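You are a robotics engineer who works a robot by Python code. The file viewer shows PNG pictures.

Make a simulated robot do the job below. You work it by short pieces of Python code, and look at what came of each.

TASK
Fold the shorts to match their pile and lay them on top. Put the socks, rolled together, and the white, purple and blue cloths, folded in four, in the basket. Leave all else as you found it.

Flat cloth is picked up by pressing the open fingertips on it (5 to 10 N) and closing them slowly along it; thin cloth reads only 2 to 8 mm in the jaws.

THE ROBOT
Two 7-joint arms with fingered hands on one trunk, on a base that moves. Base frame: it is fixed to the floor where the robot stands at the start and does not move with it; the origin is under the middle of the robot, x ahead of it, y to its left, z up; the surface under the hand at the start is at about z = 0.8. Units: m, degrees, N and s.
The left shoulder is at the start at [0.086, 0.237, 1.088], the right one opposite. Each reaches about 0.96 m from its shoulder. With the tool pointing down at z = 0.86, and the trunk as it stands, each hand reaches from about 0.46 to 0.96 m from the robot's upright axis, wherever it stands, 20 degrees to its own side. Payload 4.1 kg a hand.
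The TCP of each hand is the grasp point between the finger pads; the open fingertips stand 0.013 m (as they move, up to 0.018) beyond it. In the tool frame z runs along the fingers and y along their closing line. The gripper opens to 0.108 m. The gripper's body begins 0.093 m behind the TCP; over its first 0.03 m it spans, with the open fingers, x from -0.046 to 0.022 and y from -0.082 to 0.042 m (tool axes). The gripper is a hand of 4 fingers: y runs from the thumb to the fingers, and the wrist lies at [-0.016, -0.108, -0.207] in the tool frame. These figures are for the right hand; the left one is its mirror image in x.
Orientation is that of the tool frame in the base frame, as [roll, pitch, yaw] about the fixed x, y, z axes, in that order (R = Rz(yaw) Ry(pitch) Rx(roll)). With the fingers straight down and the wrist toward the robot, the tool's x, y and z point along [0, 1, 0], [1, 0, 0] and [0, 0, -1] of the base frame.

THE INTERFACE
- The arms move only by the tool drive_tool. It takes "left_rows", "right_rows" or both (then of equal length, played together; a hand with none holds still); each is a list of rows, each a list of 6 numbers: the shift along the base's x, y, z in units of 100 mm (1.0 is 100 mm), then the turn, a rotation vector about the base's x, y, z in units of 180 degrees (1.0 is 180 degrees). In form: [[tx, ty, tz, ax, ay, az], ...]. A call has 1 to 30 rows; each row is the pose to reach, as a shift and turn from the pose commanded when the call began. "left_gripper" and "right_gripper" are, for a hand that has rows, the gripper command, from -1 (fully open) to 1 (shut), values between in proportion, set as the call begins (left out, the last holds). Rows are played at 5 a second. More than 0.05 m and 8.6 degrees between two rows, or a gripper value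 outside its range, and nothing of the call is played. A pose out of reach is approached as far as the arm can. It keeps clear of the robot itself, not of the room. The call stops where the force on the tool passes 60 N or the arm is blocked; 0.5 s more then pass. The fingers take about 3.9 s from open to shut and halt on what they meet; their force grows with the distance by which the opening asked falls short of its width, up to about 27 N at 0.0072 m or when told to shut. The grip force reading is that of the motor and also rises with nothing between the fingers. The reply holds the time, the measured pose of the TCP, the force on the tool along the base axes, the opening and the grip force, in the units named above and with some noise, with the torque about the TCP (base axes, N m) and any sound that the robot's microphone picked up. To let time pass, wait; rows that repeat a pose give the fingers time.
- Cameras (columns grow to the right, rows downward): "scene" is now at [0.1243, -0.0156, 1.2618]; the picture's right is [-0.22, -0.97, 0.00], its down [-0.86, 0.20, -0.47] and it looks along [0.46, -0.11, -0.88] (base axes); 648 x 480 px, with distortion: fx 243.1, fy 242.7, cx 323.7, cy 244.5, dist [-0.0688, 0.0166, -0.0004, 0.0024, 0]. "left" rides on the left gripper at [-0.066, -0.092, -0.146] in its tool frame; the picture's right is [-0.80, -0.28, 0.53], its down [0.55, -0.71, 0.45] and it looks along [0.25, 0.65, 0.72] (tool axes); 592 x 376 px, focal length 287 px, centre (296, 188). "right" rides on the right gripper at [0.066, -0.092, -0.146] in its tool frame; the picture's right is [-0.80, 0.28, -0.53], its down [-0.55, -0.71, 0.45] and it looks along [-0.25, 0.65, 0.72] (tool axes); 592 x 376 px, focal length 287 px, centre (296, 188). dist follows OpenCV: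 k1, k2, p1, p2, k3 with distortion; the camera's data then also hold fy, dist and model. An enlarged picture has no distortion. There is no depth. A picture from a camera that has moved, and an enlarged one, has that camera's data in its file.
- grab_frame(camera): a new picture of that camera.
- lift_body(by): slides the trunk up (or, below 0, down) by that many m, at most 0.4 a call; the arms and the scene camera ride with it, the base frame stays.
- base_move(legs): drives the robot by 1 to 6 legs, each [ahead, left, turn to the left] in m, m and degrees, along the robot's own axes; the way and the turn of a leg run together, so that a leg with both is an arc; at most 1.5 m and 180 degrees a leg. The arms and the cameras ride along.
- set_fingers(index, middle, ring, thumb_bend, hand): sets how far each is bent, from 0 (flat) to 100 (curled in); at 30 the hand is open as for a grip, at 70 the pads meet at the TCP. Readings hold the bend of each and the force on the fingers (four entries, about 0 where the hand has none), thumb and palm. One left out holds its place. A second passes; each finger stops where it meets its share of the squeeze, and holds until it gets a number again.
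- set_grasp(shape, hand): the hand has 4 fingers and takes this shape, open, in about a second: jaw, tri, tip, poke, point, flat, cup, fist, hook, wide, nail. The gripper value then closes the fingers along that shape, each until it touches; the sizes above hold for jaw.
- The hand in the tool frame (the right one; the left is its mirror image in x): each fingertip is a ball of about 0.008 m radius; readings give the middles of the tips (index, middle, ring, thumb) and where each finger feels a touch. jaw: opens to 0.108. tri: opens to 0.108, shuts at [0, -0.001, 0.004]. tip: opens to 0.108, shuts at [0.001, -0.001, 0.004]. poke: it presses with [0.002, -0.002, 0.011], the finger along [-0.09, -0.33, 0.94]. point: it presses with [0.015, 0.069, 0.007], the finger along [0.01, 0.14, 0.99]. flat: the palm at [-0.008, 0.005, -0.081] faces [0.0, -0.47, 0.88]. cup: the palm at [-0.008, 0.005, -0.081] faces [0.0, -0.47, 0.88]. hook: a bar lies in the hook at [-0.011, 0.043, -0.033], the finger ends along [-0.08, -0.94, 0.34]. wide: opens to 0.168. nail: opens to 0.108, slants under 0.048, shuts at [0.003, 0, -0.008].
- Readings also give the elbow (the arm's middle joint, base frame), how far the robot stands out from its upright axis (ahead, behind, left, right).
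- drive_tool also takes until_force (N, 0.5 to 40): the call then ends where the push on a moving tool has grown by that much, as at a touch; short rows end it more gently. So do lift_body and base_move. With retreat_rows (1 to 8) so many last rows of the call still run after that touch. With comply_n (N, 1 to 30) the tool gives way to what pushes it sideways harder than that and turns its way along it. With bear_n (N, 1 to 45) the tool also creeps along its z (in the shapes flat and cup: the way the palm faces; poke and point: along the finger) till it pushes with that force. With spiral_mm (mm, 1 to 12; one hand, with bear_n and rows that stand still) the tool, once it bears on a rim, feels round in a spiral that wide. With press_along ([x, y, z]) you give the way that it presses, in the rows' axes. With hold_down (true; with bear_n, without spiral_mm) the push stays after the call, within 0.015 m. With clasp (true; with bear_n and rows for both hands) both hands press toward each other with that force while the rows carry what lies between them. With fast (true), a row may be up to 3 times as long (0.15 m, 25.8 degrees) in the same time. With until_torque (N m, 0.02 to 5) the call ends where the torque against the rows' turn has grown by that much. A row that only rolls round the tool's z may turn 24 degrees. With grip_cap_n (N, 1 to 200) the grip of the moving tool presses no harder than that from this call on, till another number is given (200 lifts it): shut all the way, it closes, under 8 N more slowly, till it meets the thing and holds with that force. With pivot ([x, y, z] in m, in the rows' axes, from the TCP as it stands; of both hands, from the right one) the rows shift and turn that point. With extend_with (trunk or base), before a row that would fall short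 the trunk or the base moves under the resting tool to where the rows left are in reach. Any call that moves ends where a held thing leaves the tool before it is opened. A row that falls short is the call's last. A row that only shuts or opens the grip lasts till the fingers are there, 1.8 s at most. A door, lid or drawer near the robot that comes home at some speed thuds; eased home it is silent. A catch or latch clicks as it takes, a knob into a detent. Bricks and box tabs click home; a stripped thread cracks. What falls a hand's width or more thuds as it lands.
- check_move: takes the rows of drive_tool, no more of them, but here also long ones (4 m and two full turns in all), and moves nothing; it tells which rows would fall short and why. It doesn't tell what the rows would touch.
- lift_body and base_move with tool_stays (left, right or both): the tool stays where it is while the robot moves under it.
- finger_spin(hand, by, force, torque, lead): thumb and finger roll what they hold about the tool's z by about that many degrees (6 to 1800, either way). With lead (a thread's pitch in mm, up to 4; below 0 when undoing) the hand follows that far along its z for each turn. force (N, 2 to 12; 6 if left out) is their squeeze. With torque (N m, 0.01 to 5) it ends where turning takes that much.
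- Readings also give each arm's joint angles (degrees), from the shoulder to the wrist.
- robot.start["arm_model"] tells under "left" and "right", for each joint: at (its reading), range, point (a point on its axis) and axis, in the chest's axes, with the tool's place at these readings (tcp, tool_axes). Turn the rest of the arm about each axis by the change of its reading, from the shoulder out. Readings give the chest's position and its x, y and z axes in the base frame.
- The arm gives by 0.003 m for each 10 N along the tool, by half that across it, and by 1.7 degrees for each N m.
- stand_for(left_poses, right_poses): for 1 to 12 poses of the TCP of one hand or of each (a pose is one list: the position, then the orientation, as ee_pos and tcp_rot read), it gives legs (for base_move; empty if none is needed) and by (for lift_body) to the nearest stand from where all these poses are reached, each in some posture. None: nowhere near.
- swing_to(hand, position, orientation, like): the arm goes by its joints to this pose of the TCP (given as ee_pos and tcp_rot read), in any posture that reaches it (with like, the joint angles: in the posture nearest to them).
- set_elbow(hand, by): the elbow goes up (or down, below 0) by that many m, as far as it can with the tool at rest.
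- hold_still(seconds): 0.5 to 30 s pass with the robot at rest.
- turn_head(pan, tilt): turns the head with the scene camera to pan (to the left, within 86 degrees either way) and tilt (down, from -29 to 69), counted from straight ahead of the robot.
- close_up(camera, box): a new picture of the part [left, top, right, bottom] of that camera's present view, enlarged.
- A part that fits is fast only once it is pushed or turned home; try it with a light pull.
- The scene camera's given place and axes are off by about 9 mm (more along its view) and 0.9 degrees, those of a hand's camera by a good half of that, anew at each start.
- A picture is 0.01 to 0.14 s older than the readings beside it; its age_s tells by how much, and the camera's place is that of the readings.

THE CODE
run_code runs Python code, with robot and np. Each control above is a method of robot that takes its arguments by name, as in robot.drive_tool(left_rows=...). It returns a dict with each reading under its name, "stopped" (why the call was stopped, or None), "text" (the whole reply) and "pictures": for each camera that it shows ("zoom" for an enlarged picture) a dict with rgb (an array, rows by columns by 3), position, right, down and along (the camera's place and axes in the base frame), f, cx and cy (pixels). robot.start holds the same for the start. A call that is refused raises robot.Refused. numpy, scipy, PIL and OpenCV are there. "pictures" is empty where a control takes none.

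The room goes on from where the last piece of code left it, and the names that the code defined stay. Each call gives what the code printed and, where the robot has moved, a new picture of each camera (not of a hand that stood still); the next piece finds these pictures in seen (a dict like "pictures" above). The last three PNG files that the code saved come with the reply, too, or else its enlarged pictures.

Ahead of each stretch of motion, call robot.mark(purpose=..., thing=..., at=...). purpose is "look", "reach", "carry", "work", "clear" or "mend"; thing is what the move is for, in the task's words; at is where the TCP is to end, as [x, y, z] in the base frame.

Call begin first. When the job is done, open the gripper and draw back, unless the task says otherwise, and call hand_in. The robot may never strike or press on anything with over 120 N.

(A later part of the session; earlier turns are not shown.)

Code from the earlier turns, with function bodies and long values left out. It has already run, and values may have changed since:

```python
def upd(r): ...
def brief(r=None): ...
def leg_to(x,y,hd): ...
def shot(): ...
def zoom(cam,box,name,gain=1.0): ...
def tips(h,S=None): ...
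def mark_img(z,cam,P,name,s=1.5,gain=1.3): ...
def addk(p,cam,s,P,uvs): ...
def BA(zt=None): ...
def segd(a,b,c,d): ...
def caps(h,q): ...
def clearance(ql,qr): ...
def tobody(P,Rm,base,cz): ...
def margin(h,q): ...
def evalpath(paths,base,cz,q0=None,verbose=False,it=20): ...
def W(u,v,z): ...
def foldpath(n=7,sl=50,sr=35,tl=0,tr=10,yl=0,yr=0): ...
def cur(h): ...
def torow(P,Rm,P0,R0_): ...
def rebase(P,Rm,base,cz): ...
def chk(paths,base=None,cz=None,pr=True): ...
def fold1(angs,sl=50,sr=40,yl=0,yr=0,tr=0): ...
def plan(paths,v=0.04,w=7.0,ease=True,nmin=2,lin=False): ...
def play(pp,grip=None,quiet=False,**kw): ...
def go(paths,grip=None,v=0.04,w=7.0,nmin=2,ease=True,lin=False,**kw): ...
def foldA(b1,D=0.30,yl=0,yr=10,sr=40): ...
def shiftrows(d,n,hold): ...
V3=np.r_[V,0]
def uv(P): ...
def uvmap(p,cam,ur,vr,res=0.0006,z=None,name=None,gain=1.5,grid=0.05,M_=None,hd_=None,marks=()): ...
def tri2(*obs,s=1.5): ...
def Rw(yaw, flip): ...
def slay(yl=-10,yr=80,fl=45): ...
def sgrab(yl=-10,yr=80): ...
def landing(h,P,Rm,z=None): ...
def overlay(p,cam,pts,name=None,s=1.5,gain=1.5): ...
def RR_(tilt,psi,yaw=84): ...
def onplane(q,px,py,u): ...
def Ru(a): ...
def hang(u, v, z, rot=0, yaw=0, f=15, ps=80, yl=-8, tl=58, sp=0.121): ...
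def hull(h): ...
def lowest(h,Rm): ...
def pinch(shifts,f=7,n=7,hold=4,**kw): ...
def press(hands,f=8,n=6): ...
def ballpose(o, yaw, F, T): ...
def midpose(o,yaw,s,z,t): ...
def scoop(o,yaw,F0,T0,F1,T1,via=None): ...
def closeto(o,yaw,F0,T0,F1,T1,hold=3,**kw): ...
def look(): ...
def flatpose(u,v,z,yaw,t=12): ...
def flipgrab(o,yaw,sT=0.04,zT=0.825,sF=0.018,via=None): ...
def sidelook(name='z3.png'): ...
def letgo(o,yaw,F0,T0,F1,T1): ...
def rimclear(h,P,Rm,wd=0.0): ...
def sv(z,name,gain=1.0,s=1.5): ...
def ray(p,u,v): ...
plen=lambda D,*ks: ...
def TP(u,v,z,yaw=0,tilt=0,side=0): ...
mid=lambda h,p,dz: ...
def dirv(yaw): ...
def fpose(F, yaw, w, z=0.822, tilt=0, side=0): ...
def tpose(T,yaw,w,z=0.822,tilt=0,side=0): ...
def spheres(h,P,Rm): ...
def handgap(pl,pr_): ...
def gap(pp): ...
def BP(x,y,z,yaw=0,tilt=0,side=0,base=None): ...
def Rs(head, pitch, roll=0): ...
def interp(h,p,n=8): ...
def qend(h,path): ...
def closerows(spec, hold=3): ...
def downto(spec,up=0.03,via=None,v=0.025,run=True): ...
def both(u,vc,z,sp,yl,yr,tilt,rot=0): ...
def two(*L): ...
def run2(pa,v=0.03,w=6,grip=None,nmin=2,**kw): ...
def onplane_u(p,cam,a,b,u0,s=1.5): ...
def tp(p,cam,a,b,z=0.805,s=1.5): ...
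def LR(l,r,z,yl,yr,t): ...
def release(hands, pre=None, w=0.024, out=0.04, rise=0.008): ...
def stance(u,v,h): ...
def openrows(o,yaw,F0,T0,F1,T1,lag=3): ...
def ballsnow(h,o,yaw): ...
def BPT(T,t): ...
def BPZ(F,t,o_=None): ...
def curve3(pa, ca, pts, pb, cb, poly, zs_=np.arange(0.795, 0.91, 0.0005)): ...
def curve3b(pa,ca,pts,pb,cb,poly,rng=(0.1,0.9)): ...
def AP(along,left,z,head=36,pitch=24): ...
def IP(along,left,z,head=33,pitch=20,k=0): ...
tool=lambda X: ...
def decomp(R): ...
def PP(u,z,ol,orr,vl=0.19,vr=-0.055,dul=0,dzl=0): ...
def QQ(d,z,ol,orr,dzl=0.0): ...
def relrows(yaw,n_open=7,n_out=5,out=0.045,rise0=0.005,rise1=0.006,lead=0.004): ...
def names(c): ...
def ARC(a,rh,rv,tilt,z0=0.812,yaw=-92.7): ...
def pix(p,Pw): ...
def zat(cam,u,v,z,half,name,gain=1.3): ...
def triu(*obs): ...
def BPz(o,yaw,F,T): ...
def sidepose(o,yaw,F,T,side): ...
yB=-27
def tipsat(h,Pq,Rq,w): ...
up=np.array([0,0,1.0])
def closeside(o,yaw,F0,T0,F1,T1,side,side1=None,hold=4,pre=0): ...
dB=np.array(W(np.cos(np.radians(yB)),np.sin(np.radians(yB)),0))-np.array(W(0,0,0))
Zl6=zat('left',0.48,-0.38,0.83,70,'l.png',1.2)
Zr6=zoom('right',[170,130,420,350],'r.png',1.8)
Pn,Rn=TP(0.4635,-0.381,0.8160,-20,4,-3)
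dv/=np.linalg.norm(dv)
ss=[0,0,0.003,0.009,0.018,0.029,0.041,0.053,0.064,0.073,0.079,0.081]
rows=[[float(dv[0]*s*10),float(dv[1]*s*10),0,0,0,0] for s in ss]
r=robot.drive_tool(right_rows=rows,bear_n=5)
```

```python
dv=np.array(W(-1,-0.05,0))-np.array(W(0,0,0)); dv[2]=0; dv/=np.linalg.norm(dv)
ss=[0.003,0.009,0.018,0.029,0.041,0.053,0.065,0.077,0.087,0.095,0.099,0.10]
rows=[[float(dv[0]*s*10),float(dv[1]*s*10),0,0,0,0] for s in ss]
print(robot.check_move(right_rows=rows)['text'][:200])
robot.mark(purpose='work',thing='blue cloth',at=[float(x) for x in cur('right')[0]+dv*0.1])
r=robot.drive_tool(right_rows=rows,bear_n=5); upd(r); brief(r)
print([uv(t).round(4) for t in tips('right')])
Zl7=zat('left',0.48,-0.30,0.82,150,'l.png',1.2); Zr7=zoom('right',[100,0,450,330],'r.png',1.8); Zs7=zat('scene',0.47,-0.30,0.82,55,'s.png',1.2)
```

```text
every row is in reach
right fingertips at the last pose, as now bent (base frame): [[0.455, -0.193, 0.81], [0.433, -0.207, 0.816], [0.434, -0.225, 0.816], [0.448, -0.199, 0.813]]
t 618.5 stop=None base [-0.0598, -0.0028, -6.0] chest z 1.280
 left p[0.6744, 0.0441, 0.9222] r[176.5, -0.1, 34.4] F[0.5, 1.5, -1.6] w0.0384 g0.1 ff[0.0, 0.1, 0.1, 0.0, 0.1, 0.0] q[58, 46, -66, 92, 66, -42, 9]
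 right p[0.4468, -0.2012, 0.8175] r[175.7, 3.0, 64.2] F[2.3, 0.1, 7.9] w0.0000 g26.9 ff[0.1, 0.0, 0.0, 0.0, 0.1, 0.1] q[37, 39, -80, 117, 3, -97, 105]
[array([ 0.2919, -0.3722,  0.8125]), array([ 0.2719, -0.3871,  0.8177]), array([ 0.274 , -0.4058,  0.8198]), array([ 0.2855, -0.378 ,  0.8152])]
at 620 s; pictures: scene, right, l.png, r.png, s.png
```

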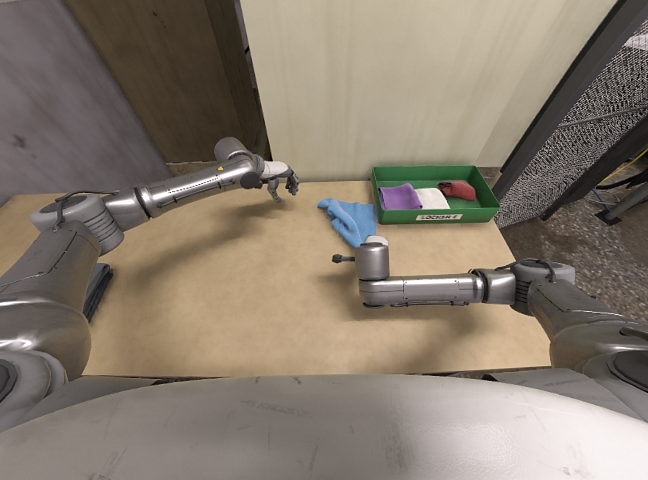

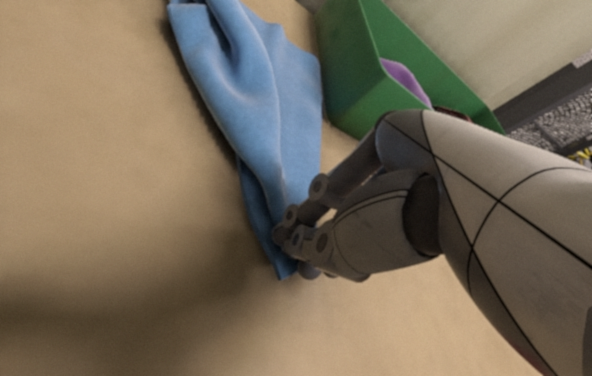

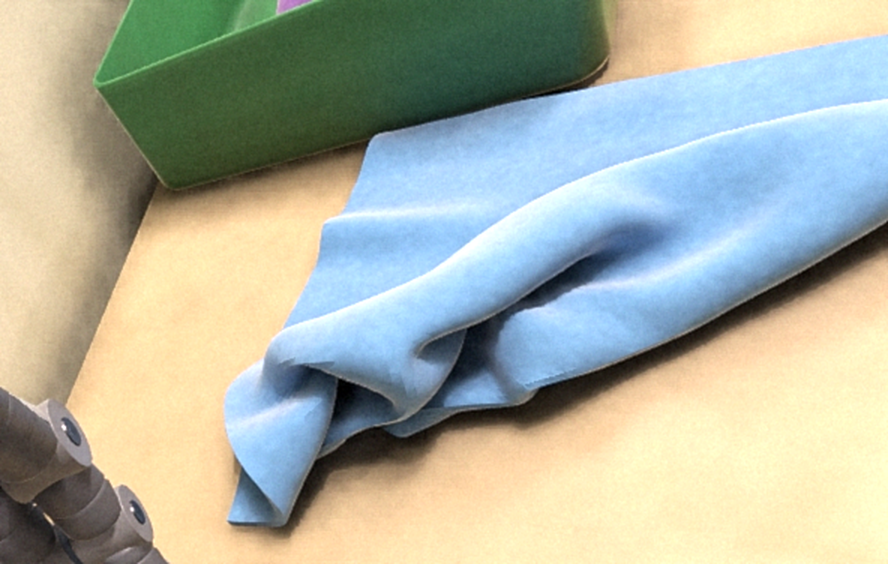

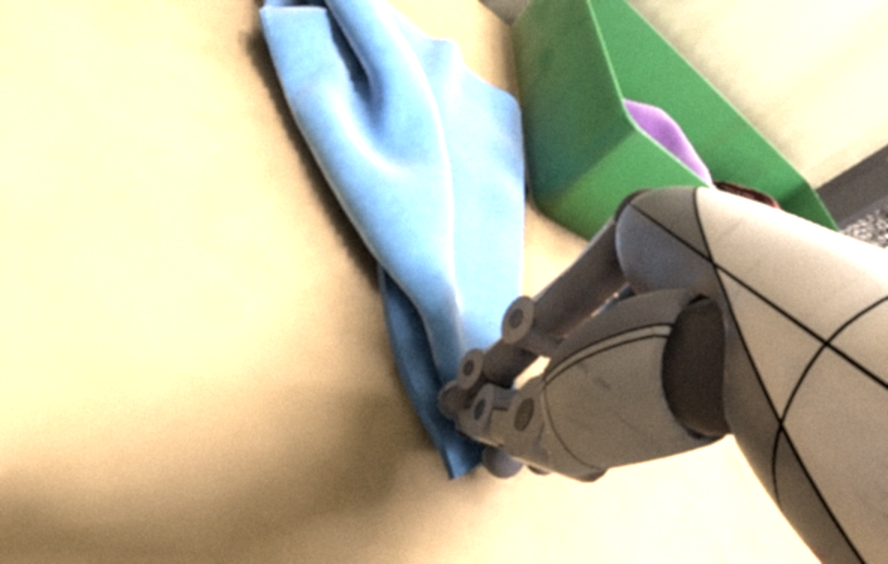

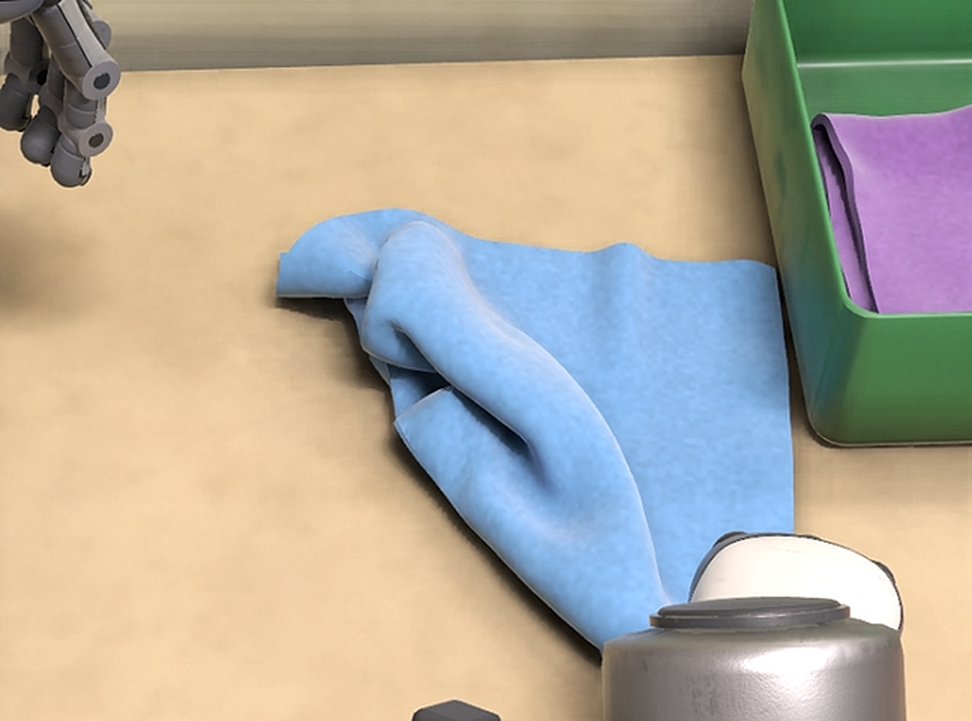

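```python
print('D',tp(Zs7,'scene',775,265,z=0.806),tp(Zl7,'left',374,134,z=0.806),triu((Zs7,'scene',775,265),(Zl7,'left',374,134),(Zr7,'right',517,98)))
print('far edge',[tp(Zs7,'scene',a,b,z=0.805) for a,b in [(735,260),(680,262),(590,253),(500,243)]],'side',[tp(Zs7,'scene',a,b,z=0.804) for a,b in [(785,350),(793,450),(794,525)]])
print('B tip',tp(Zr7,'right',451,475,z=0.805))
pa={'right':[TP(0.281,-0.380,0.832,-19,4,-2),TP(0.279,-0.379,0.848,-15,4,-1),TP(0.278,-0.378,0.853,-12,4,0)],
    'left':[TP(0.50,-0.22,0.935,-35,1,-3),TP(0.522,-0.335,0.925,-17,-3,-8),TP(0.53,-0.375,0.895,-10,-4,-10)]}
robot.mark(purpose='reach',thing='blue cloth',at=[float(x) for x in TP(0.535,-0.40,0.815)[0]])
r=run2(pa,v=0.028,w=6,grip={'right':0.038,'left':0.04})
Zl8=zoom('left',[190,120,470,376],'l.png',1.2); Zr8=zoom('right',[170,150,400,376],'r.png',1.8)
```

```text
D [ 0.5459 -0.4332] [ 0.5444 -0.4338] (array([ 0.5423, -0.4291,  0.8109]), np.float64(4.4))
far edge [array([ 0.5506, -0.4163]), array([ 0.5504, -0.392 ]), array([ 0.5575, -0.353 ]), array([ 0.5653, -0.3136])] side [array([ 0.4974, -0.4308]), array([ 0.442 , -0.4261]), array([ 0.403 , -0.4207])]
B tip [ 0.2655 -0.3727]
every row is in reach gap 0.137 (np.float64(0.0), np.float64(0.138), 18)
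t 623.5 stop=None base [-0.0598, -0.0028, -6.0] chest z 1.280
 left p[0.6924, -0.2209, 0.8953] r[-175.8, 10.1, 74.2] F[0.8, -0.1, 0.7] w0.0405 g0.0 ff[0.0, 0.0, 0.0, 0.0, 0.0, 0.0] q[68, 4, -66, 52, 42, -55, 60]
 right p[0.4403, -0.1983, 0.8506] r[176.2, 0.2, 72.0] F[1.0, 1.5, 0.8] w0.0388 g0.1 ff[0.1, 0.0, 0.0, 0.0, 0.0, 0.0] q[38, 44, -80, 124, 4, -92, 101]
at 623 s; pictures: scene, right, left, l.png, r.png
```

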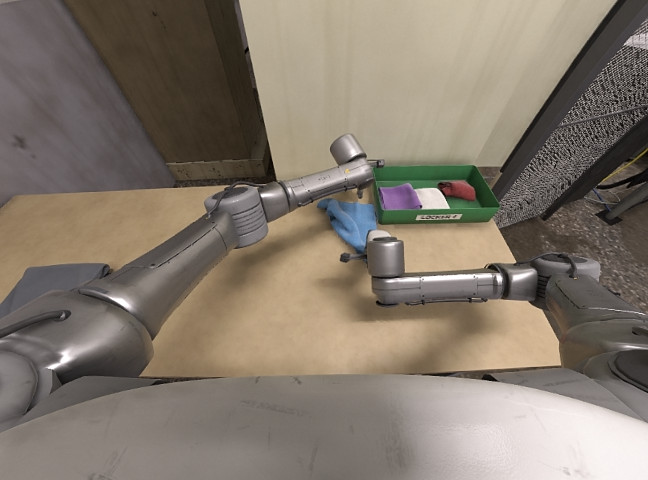

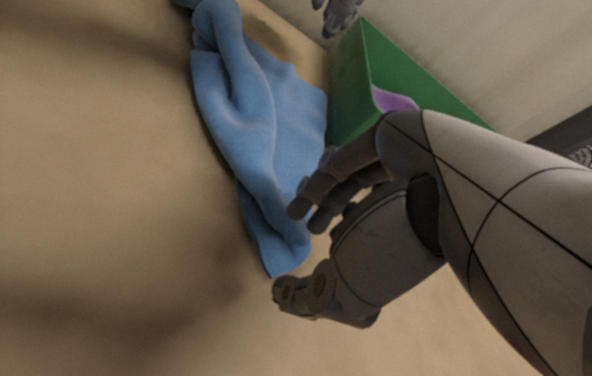

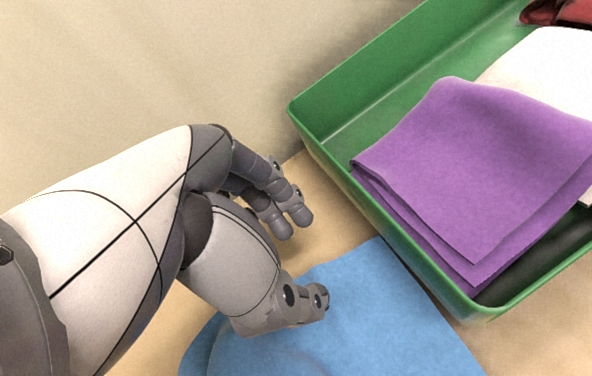

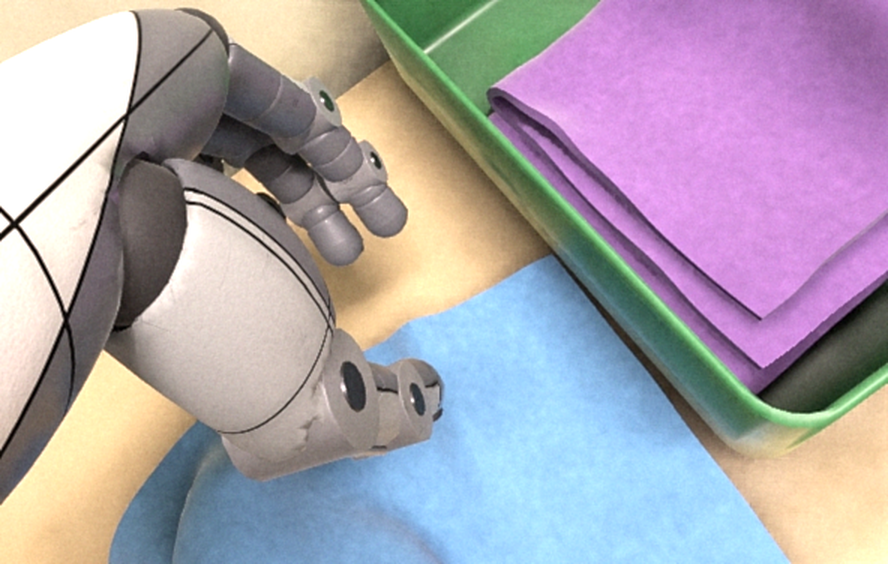

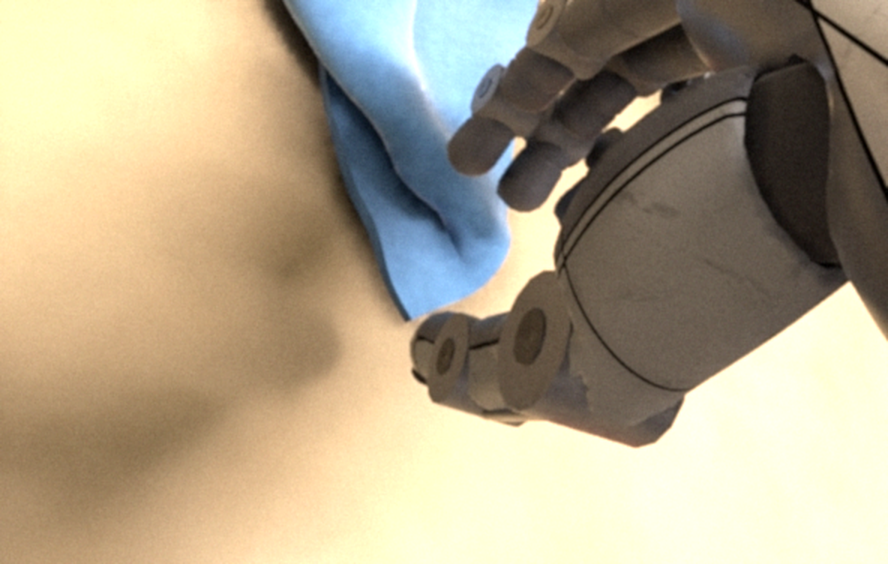

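```python
print('B tip',tp(Zr8,'right',408,317,z=0.804))
print('BX',[tp(Zr8,'right',a,b,z=0.804) for a,b in [(385,270),(350,190),(325,90)]])
print('BD',[tp(Zr8,'right',a,b,z=z) for a,b,z in [(450,303,0.804),(485,283,0.806),(508,250,0.812),(506,205,0.815),(513,140,0.805)]])
print('crease',[tp(Zr8,'right',a,b,z=z) for a,b,z in [(460,248,0.805),(435,210,0.808),(390,160,0.815),(340,85,0.815)]])
print('D',tp(Zl8,'left',556,255,z=0.805),[tp(Zl8,'left',a,b,z=0.804) for a,b in [(500,282),(440,312),(650,372),(780,550)]])
print('wall foot',[tp(Zl8,'left',a,b,z=0.80) for a,b in [(390,62),(500,190),(720,430)]])
Zs8=zat('scene',0.30,-0.37,0.81,30,'s.png',1.2)
uvmap(Zr8,'right',(0.23,0.36),(-0.44,-0.32),res=0.0002,z=0.806,name='m.png',gain=1.8,grid=0.02)
```

```text
B tip [ 0.2715 -0.384 ]
BX [array([ 0.2835, -0.3741]), array([ 0.3053, -0.3579]), array([ 0.3378, -0.3422])]
BD [array([ 0.2799, -0.3981]), array([ 0.2894, -0.4095]), array([ 0.3005, -0.4139]), array([ 0.3149, -0.4102]), array([ 0.3514, -0.419 ])]
crease [array([ 0.2989, -0.3994]), array([ 0.3073, -0.3868]), array([ 0.314 , -0.3649]), array([ 0.3335, -0.3433])]
D [ 0.5425 -0.4344] [array([ 0.5479, -0.4091]), array([ 0.553 , -0.3809]), array([ 0.487, -0.432]), array([ 0.4267, -0.4261])]
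wall foot [array([ 0.6907, -0.4371]), array([ 0.5848, -0.4357]), array([ 0.4605, -0.4376])]
at 623 s; pictures: s.png, m.png
```

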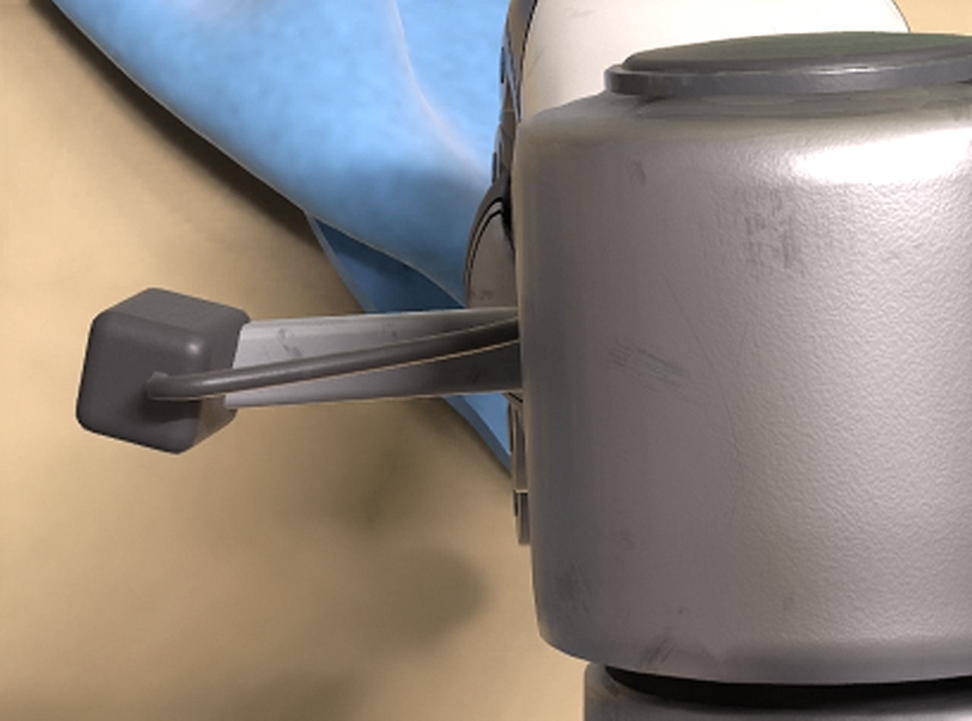

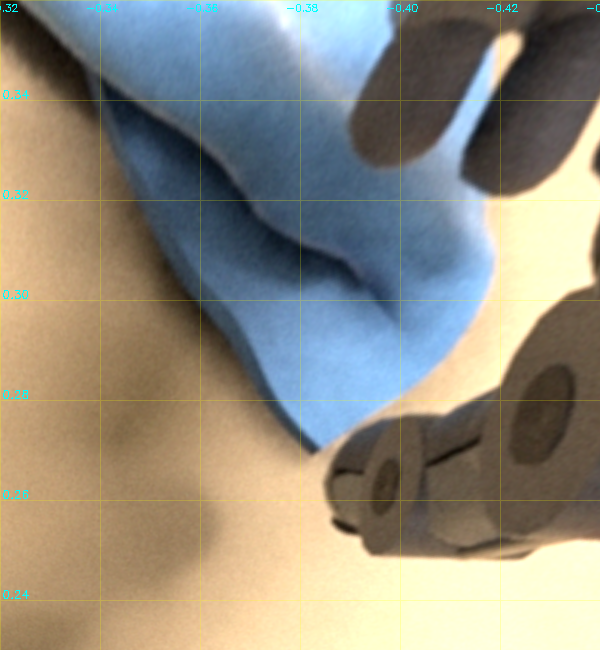

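```python
yB=-25; dB2=np.array([np.cos(np.radians(yB)),np.sin(np.radians(yB))])
oB=np.array([0.2985,-0.391])-0.028*dB2
yD=-4; oD=np.array([0.547,-0.4125])
SB0=((-0.028,0.8132),(0.022,0.8088)); SD0=((-0.018,0.8092),(0.038,0.8132))
def SP(o,y,F,T,side,ds=0,dz=0):
    a=sidepose(o,y,(F[0]+ds,F[1]+dz),(T[0]+ds,T[1]+dz),side); return (a[0],a[1])
wB=sidepose(oB,yB,*SB0,0)[2]; wD=sidepose(oD,yD,*SD0,-8)[2]; print(wB,wD)
pa={'right':[SP(oB,yB+3,*SB0,0,0.010,0.020),SP(oB,yB,*SB0,0,0.008,0.007),SP(oB,yB,*SB0,0,0.003,0.002),SP(oB,yB,*SB0,0)],
    'left':[SP(oD+[0,0.008],yD-2,*SD0,-9,0,0.045),SP(oD+[0,0.001],yD,*SD0,-8,0,0.018),SP(oD,yD,*SD0,-8,0,0.005),SP(oD,yD,*SD0,-8)]}
print(tipsat('right',*pa['right'][-1],wB)); print(tipsat('left',*pa['left'][-1],wD))
r=run2(pa,v=0.014,w=4,grip={'right':wB,'left':wD})
for h in ['right','left']: print([uv(t).round(4) for t in tips(h)])
Zl8=zoom('left',[190,120,470,376],'l.png',1.2); Zr8=zoom('right',[170,130,420,350],'r.png',1.8)
```

```text
0.03469322663467653 0.040642675390472796
[array([ 0.3026, -0.383 ,  0.8128]), array([ 0.2945, -0.4002,  0.8128]), array([ 0.2866, -0.4163,  0.8168]), array([ 0.2513, -0.3707,  0.8093])]
[array([ 0.5645, -0.423 ,  0.8101]), array([ 0.5658, -0.4042,  0.8074]), array([ 0.5674, -0.3859,  0.8089]), array([ 0.5081, -0.4074,  0.8136])]
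left hand would fall short: row 6, 7, 8, 9 (row 6: the arm is stretched; short by 0.01 m and 1.0 degrees; the last pose is in reach with the trunk moved by -0.05 m; with extend_with the robot looks for a place from which the rows are in reach) gap 0.121 (np.float64(0.037), np.float64(0.037), 8)
[array([ 0.3054, -0.3751,  0.8488]), array([ 0.3004, -0.3935,  0.8486]), array([ 0.2971, -0.4115,  0.8526]), array([ 0.2494, -0.3734,  0.8458])]
[array([ 0.5541, -0.3888,  0.8914]), array([ 0.5589, -0.3711,  0.8872]), array([ 0.5621, -0.3524,  0.8879]), array([ 0.5022, -0.3683,  0.8938])]
at 623 s; pictures: scene, l.png, r.png
```

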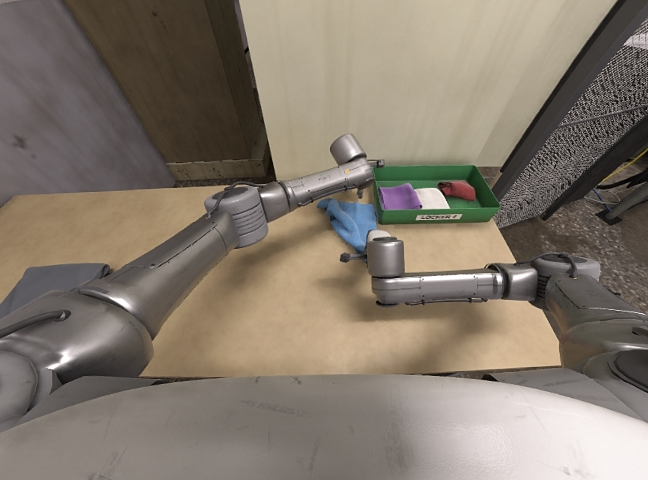

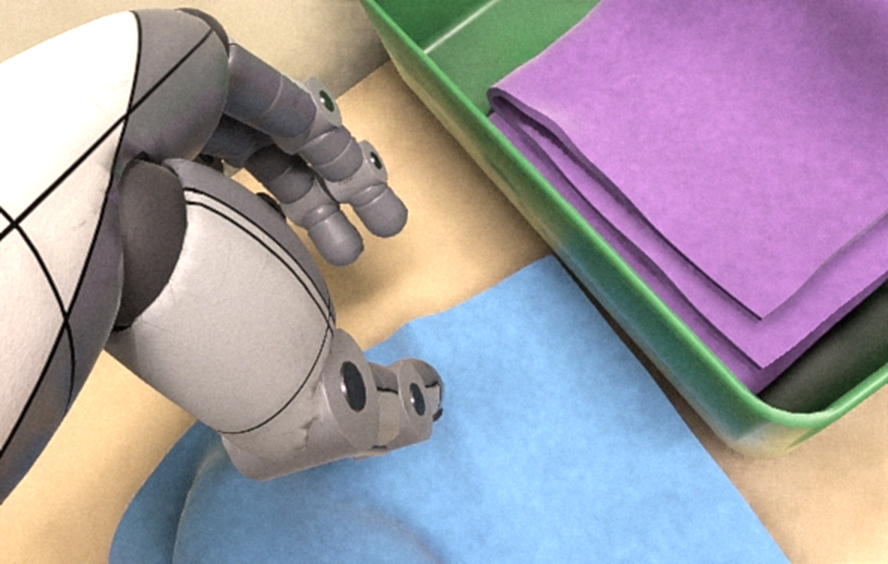

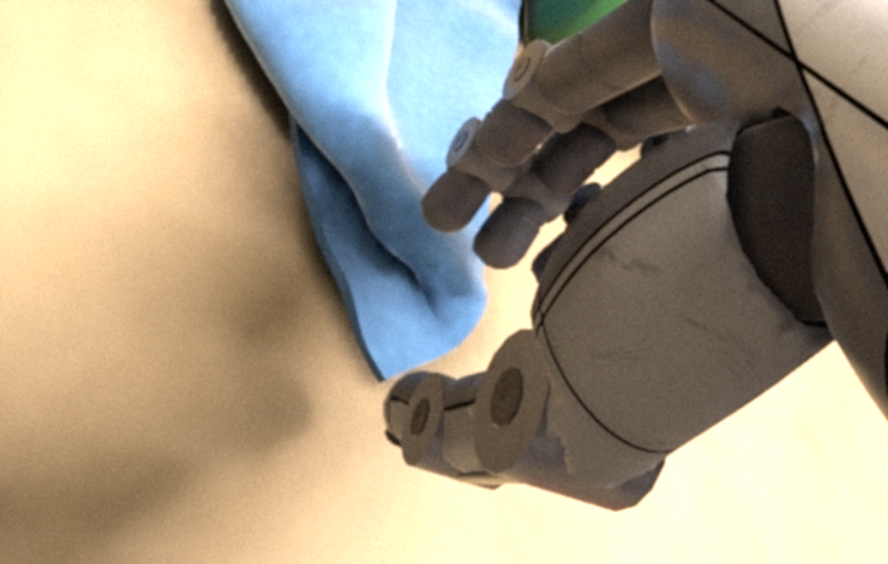

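```python
SD1=((0.020,0.8090),(0.035,0.8125)); SB1=((-0.022,0.8130),(-0.007,0.8092))
test={'left':[pa['left'][-1],SP(oD,yD,*SD1,-6),TP(0.54,-0.36,0.95,0,-8,-20),TP(0.555,-0.30,1.125,0,-5,-30),TP(0.555,-0.32,1.08,0,-5,-30),TP(0.555,-0.12,0.945,0,-8,-30),TP(0.555,-0.25,0.91,0,-15,-15),TP(0.555,-0.325,0.826,0,-25,0),TP(0.59,-0.325,0.84,0,-20,0)],
      'right':[pa['right'][-1],SP(oB,yB,*SB1,0),TP(0.30,-0.35,0.95,0,14,-15),TP(0.315,-0.30,1.125,15,20,-25),TP(0.315,-0.32,1.08,15,20,-25),TP(0.315,-0.12,0.945,20,20,-25),TP(0.315,-0.25,0.91,22,30,-12),TP(0.315,-0.325,0.828,25,40,0),TP(0.27,-0.345,0.84,25,40,0)]}
for st in [(-0.24,-0.27,-15),(-0.24,-0.30,-20),(-0.22,-0.30,-15)]:
    print(st,chk(test,base=stance(*st),cz=1.28,pr=False)[:400])
print([round(float(handgap(a,b)),3) for a,b in zip(test['left'],test['right'])])
print([uv(p[0]+p[1]@np.array([0,0,0.1])).round(3) for p in test['left'][3:5]])
```

```text
(-0.24, -0.27, -15) every row is in reach
(-0.24, -0.3, -20) right hand would fall short: row 6 (row 6: the arm would meet the robot's body; short by 0.012 m and 0.0 degrees; another posture of the arm reaches the last pose; with extend_with the robot looks for a place from which the rows are in reach)
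(-0.22, -0.3, -15) every row is in reach
[0.121, 0.139, 0.122, 0.128, 0.128, 0.142, 0.157, 0.171, 0.247]
[array([ 0.546, -0.35 ,  1.039]), array([ 0.546, -0.37 ,  0.994])]
at 623 s; pictures: scene
```

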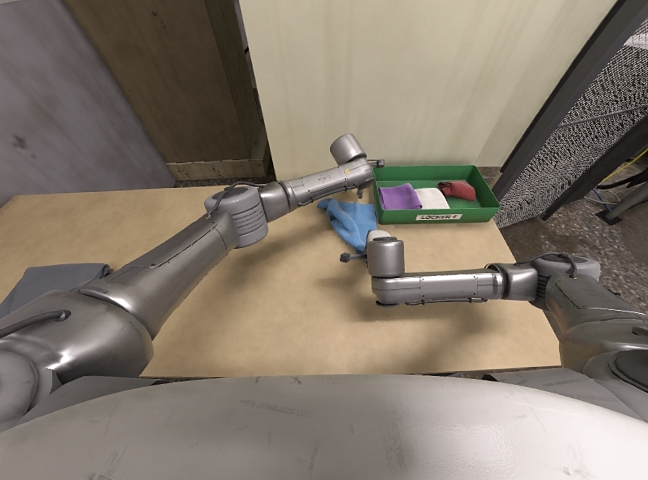

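```python
S4=stance(-0.24,-0.27,-15)
r=robot.base_move(legs=[leg_to(*S4)],tool_stays='both'); upd(r); brief(r)
for h in ['right','left']: print(uv(cur(h)[0]))
Zl8=zoom('left',[190,120,470,376],'l.png',1.2); Zr8=zoom('right',[170,150,400,376],'r.png',1.8)
```

```text
t 626.3 stop=None base [-0.0642, -0.038, -21.2] chest z 1.280
 left p[0.6909, -0.2236, 0.8955] r[-176.0, 10.1, 73.8] F[0.9, 1.0, -1.6] w0.0405 g0.0 ff[0.0, 0.0, 0.0, 0.0, 0.0, 0.1] q[55, 32, -61, 81, 36, -63, 70]
 right p[0.4396, -0.1997, 0.8502] r[176.2, -0.1, 71.8] F[-0.5, -0.9, 1.9] w0.0388 g0.0 ff[0.0, 0.1, 0.0, 0.1, 0.0, 0.1] q[47, 24, -84, 112, 7, -91, 95]
[ 0.2763 -0.3793  0.8502]
[ 0.5288 -0.3777  0.8955]
at 626 s; pictures: scene, l.png, r.png
```

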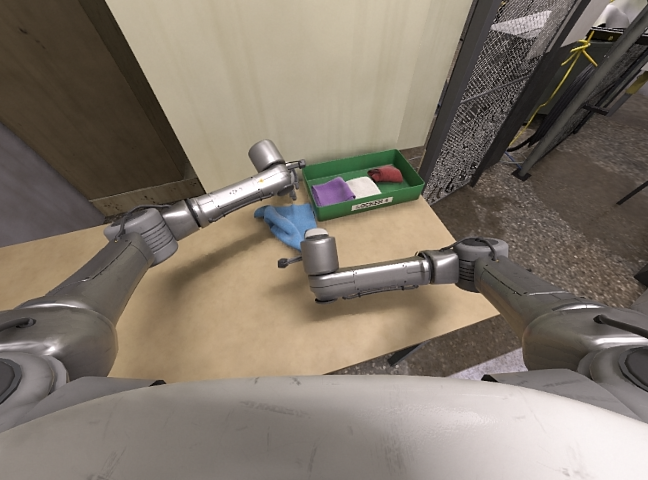

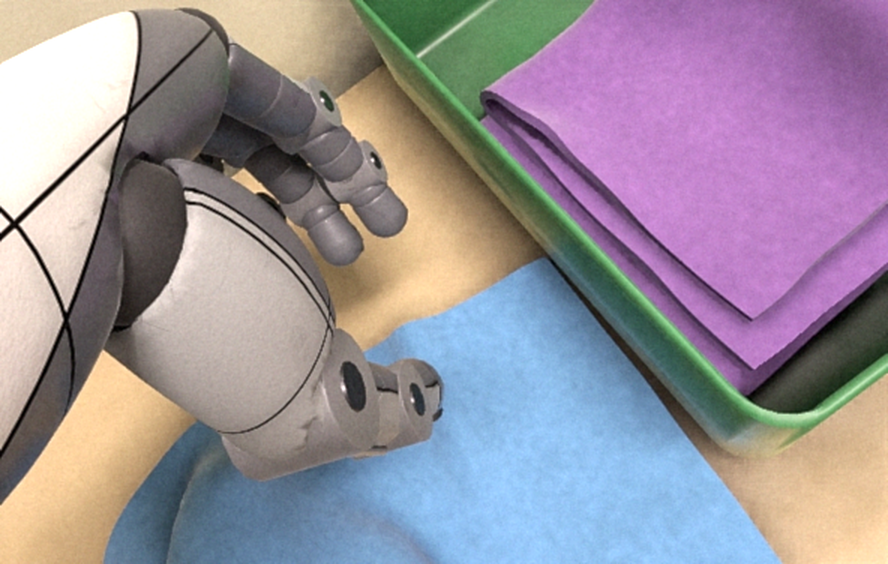

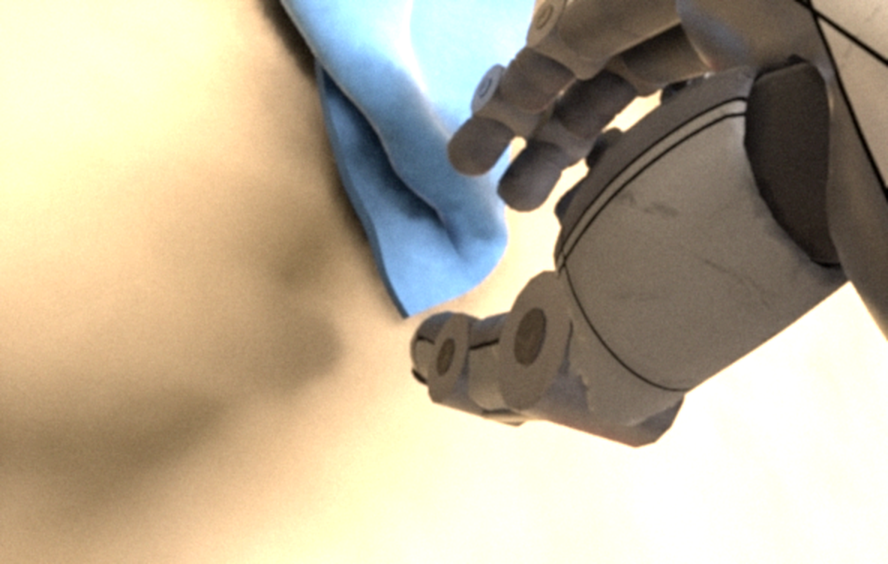

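```python
print(tp(Zr8,'right',405,314,z=0.804),tp(Zl8,'left',547,257,z=0.805))
oD=np.array([0.547,-0.412]); SD0=((-0.018,0.8098),(0.038,0.8132))
pa={'right':[SP(oB,yB+3,*SB0,0,0.010,0.020),SP(oB,yB,*SB0,0,0.008,0.007),SP(oB,yB,*SB0,0,0.003,0.002),SP(oB,yB,*SB0,0)],
    'left':[SP(oD+[0,0.008],yD-2,*SD0,-9,0,0.045),SP(oD+[0,0.001],yD,*SD0,-8,0,0.018),SP(oD,yD,*SD0,-8,0,0.005),SP(oD,yD,*SD0,-7)]}
r=run2(pa,v=0.014,w=4,grip={'right':wB,'left':wD})
for h in ['right','left']: print([uv(t).round(4) for t in tips(h)])
Zl8=zoom('left',[190,120,470,376],'l.png',1.2); Zr8=zoom('right',[170,130,420,350],'r.png',1.8)
```

```text
[ 0.2713 -0.3838] [ 0.5428 -0.4341]
every row is in reach gap 0.118 (np.float64(0.0), np.float64(0.089), 19)
t 629.1 stop=None base [-0.0642, -0.0379, -21.1] chest z 1.280
 left p[0.6961, -0.2583, 0.8162] r[-176.8, 6.8, 80.1] F[1.9, 1.5, 2.3] w0.0408 g0.0 ff[0.0, 3.6, 0.0, 0.0, 0.0, 0.1] q[54, 19, -64, 62, 28, -58, 75]
 right p[0.4383, -0.2, 0.8156] r[175.0, -0.2, 59.3] F[-0.4, 0.5, 5.5] w0.0347 g0.0 ff[0.1, 0.0, 0.1, 0.0, 4.1, 0.0] q[43, 19, -84, 105, 2, -96, 103]
[array([ 0.3019, -0.3822,  0.8145]), array([ 0.2939, -0.3998,  0.8142]), array([ 0.2867, -0.416 ,  0.8185]), array([ 0.2513, -0.371 ,  0.8102])]
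[array([ 0.563 , -0.4228,  0.8122]), array([ 0.5648, -0.405 ,  0.809 ]), array([ 0.5671, -0.3856,  0.8109]), array([ 0.5076, -0.4075,  0.814 ])]
at 629 s; pictures: scene, right, left, l.png, r.png
```

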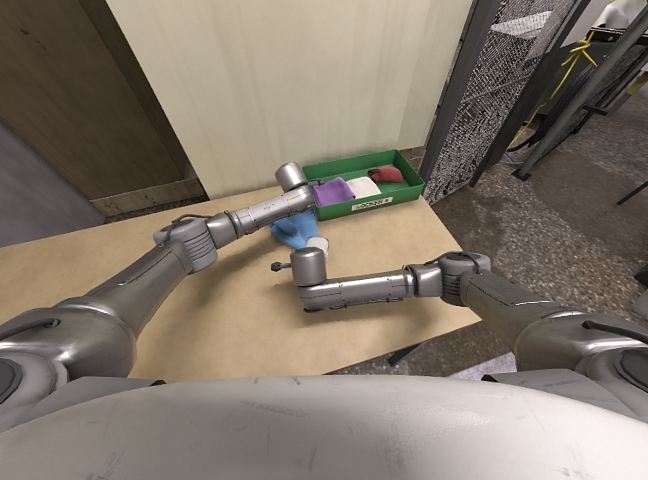

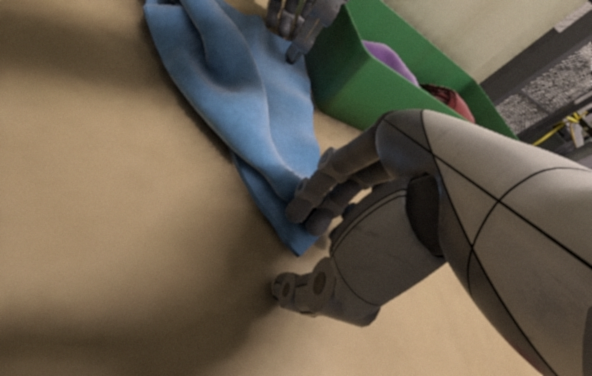

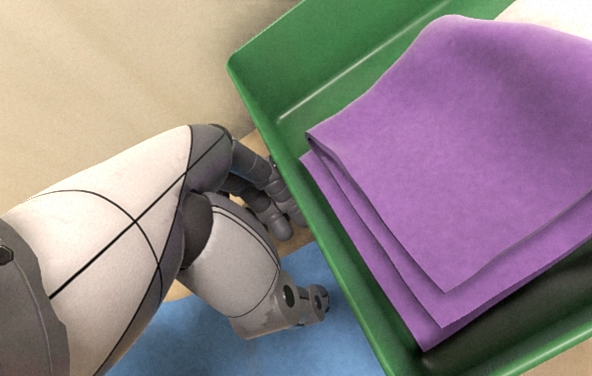

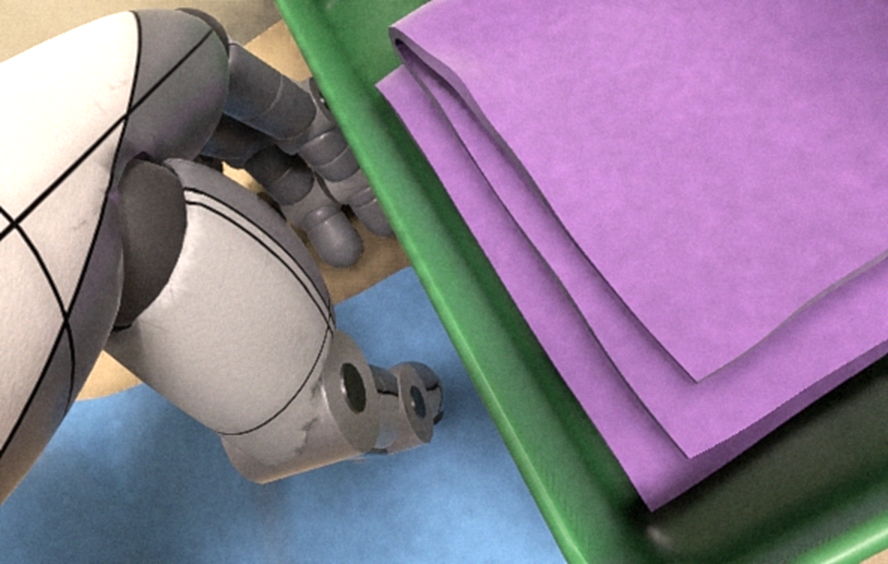

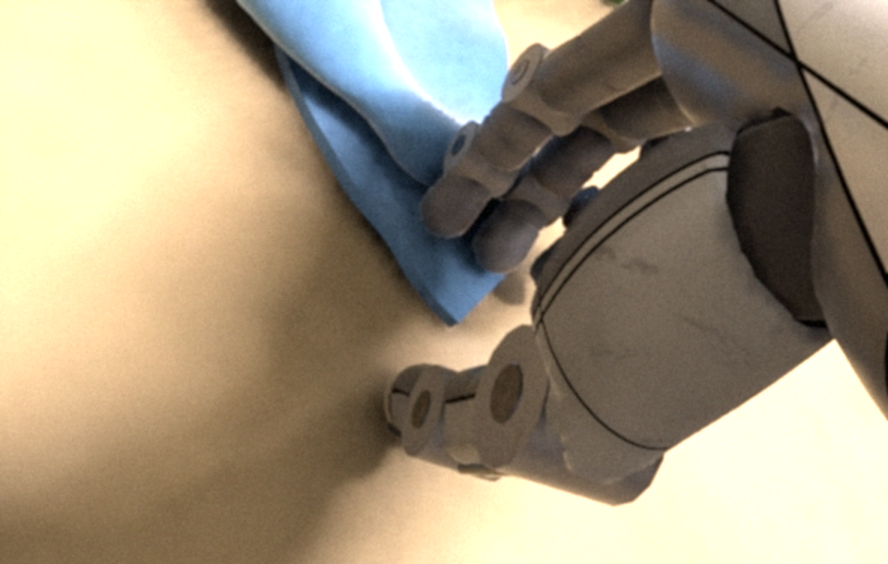

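```python
tB=tp(Zr8,'right',452,320,z=0.804); print('tip',tB,[tp(Zr8,'right',a,b,z=0.804) for a,b in [(405,268),(370,220),(495,282)]],'nose',[tp(Zr8,'right',a,b,z=0.812) for a,b in [(430,183),(395,160),(360,110)]])
print('far edge',[tp(Zl8,'left',a,b,z=0.805) for a,b in [(410,267),(345,298)]])
```

```text
tip [ 0.2741 -0.3869] [array([ 0.2872, -0.3736]), array([ 0.2998, -0.364 ]), array([ 0.287, -0.404])] nose [array([ 0.3103, -0.3795]), array([ 0.3152, -0.3686]), array([ 0.3292, -0.3587])]
far edge [array([ 0.5466, -0.4216]), array([ 0.5498, -0.3983])]
at 629 s; pictures: none, as the robot has not moved
```

```python
rowsL=closeside(oD,yD,(-0.018,0.8096),(0.038,0.8128),(0.019,0.8092),(0.034,0.8125),-7,-5,hold=4)
n=len(rowsL); print(n)
SB0b=((-0.0385,0.8165),(0.0115,0.8092))
seq=[(0.0,0.004),(0.0,0.011),(0.003,0.017),(0.008,0.018),(0.0105,0.014),(0.0105,0.008),(0.0105,0.003),(0.0105,0.0)]
rowsR=[]
for k,(fw,zup) in enumerate(seq):
    f=min(1,(k+1)/5)
    F=(-0.028-fw,0.8135+0.003*f+zup); T_=(0.022-fw,0.8092+zup*0.8)
    rowsR.append(SP(oB,yB,F,T_,0))
rowsR+= [rowsR[-1]]*(n-len(rowsR))
play({'left':rowsL,'right':rowsR},grip={'left':0})
for h in ['right','left']: print([uv(t).round(4) for t in tips(h)])
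Zl8=zoom('left',[190,120,470,376],'l.png',1.2); Zr8=zoom('right',[170,130,420,350],'r.png',1.8); Zr9=zoom('right',[230,0,370,110],'r2.png',1.8)
```

```text
12
t 631.9 stop=None base [-0.0642, -0.038, -21.1] chest z 1.280
 left p[0.6803, -0.2552, 0.814] r[-167.4, 5.1, 80.3] F[0.2, 1.5, 3.9] w0.0000 g26.9 ff[1.2, 0.9, 0.1, 0.1, 0.0, 0.1] q[58, 18, -64, 58, 40, -63, 68]
 right p[0.4478, -0.2063, 0.8171] r[171.7, 0.3, 59.1] F[-0.1, -1.5, 5.0] w0.0347 g0.0 ff[0.0, 0.0, 0.1, 0.0, 2.8, 0.0] q[44, 19, -85, 103, -1, -96, 103]
[array([ 0.312 , -0.3876,  0.8174]), array([ 0.3039, -0.4052,  0.8172]), array([ 0.2965, -0.4213,  0.8217]), array([ 0.2622, -0.3774,  0.8113])]
[array([ 0.522, -0.419,  0.809]), array([ 0.5232, -0.4008,  0.8085]), array([ 0.5235, -0.3826,  0.8113]), array([ 0.5109, -0.4106,  0.8125])]
at 632 s; pictures: scene, right, left, l.png, r.png, r2.png
```

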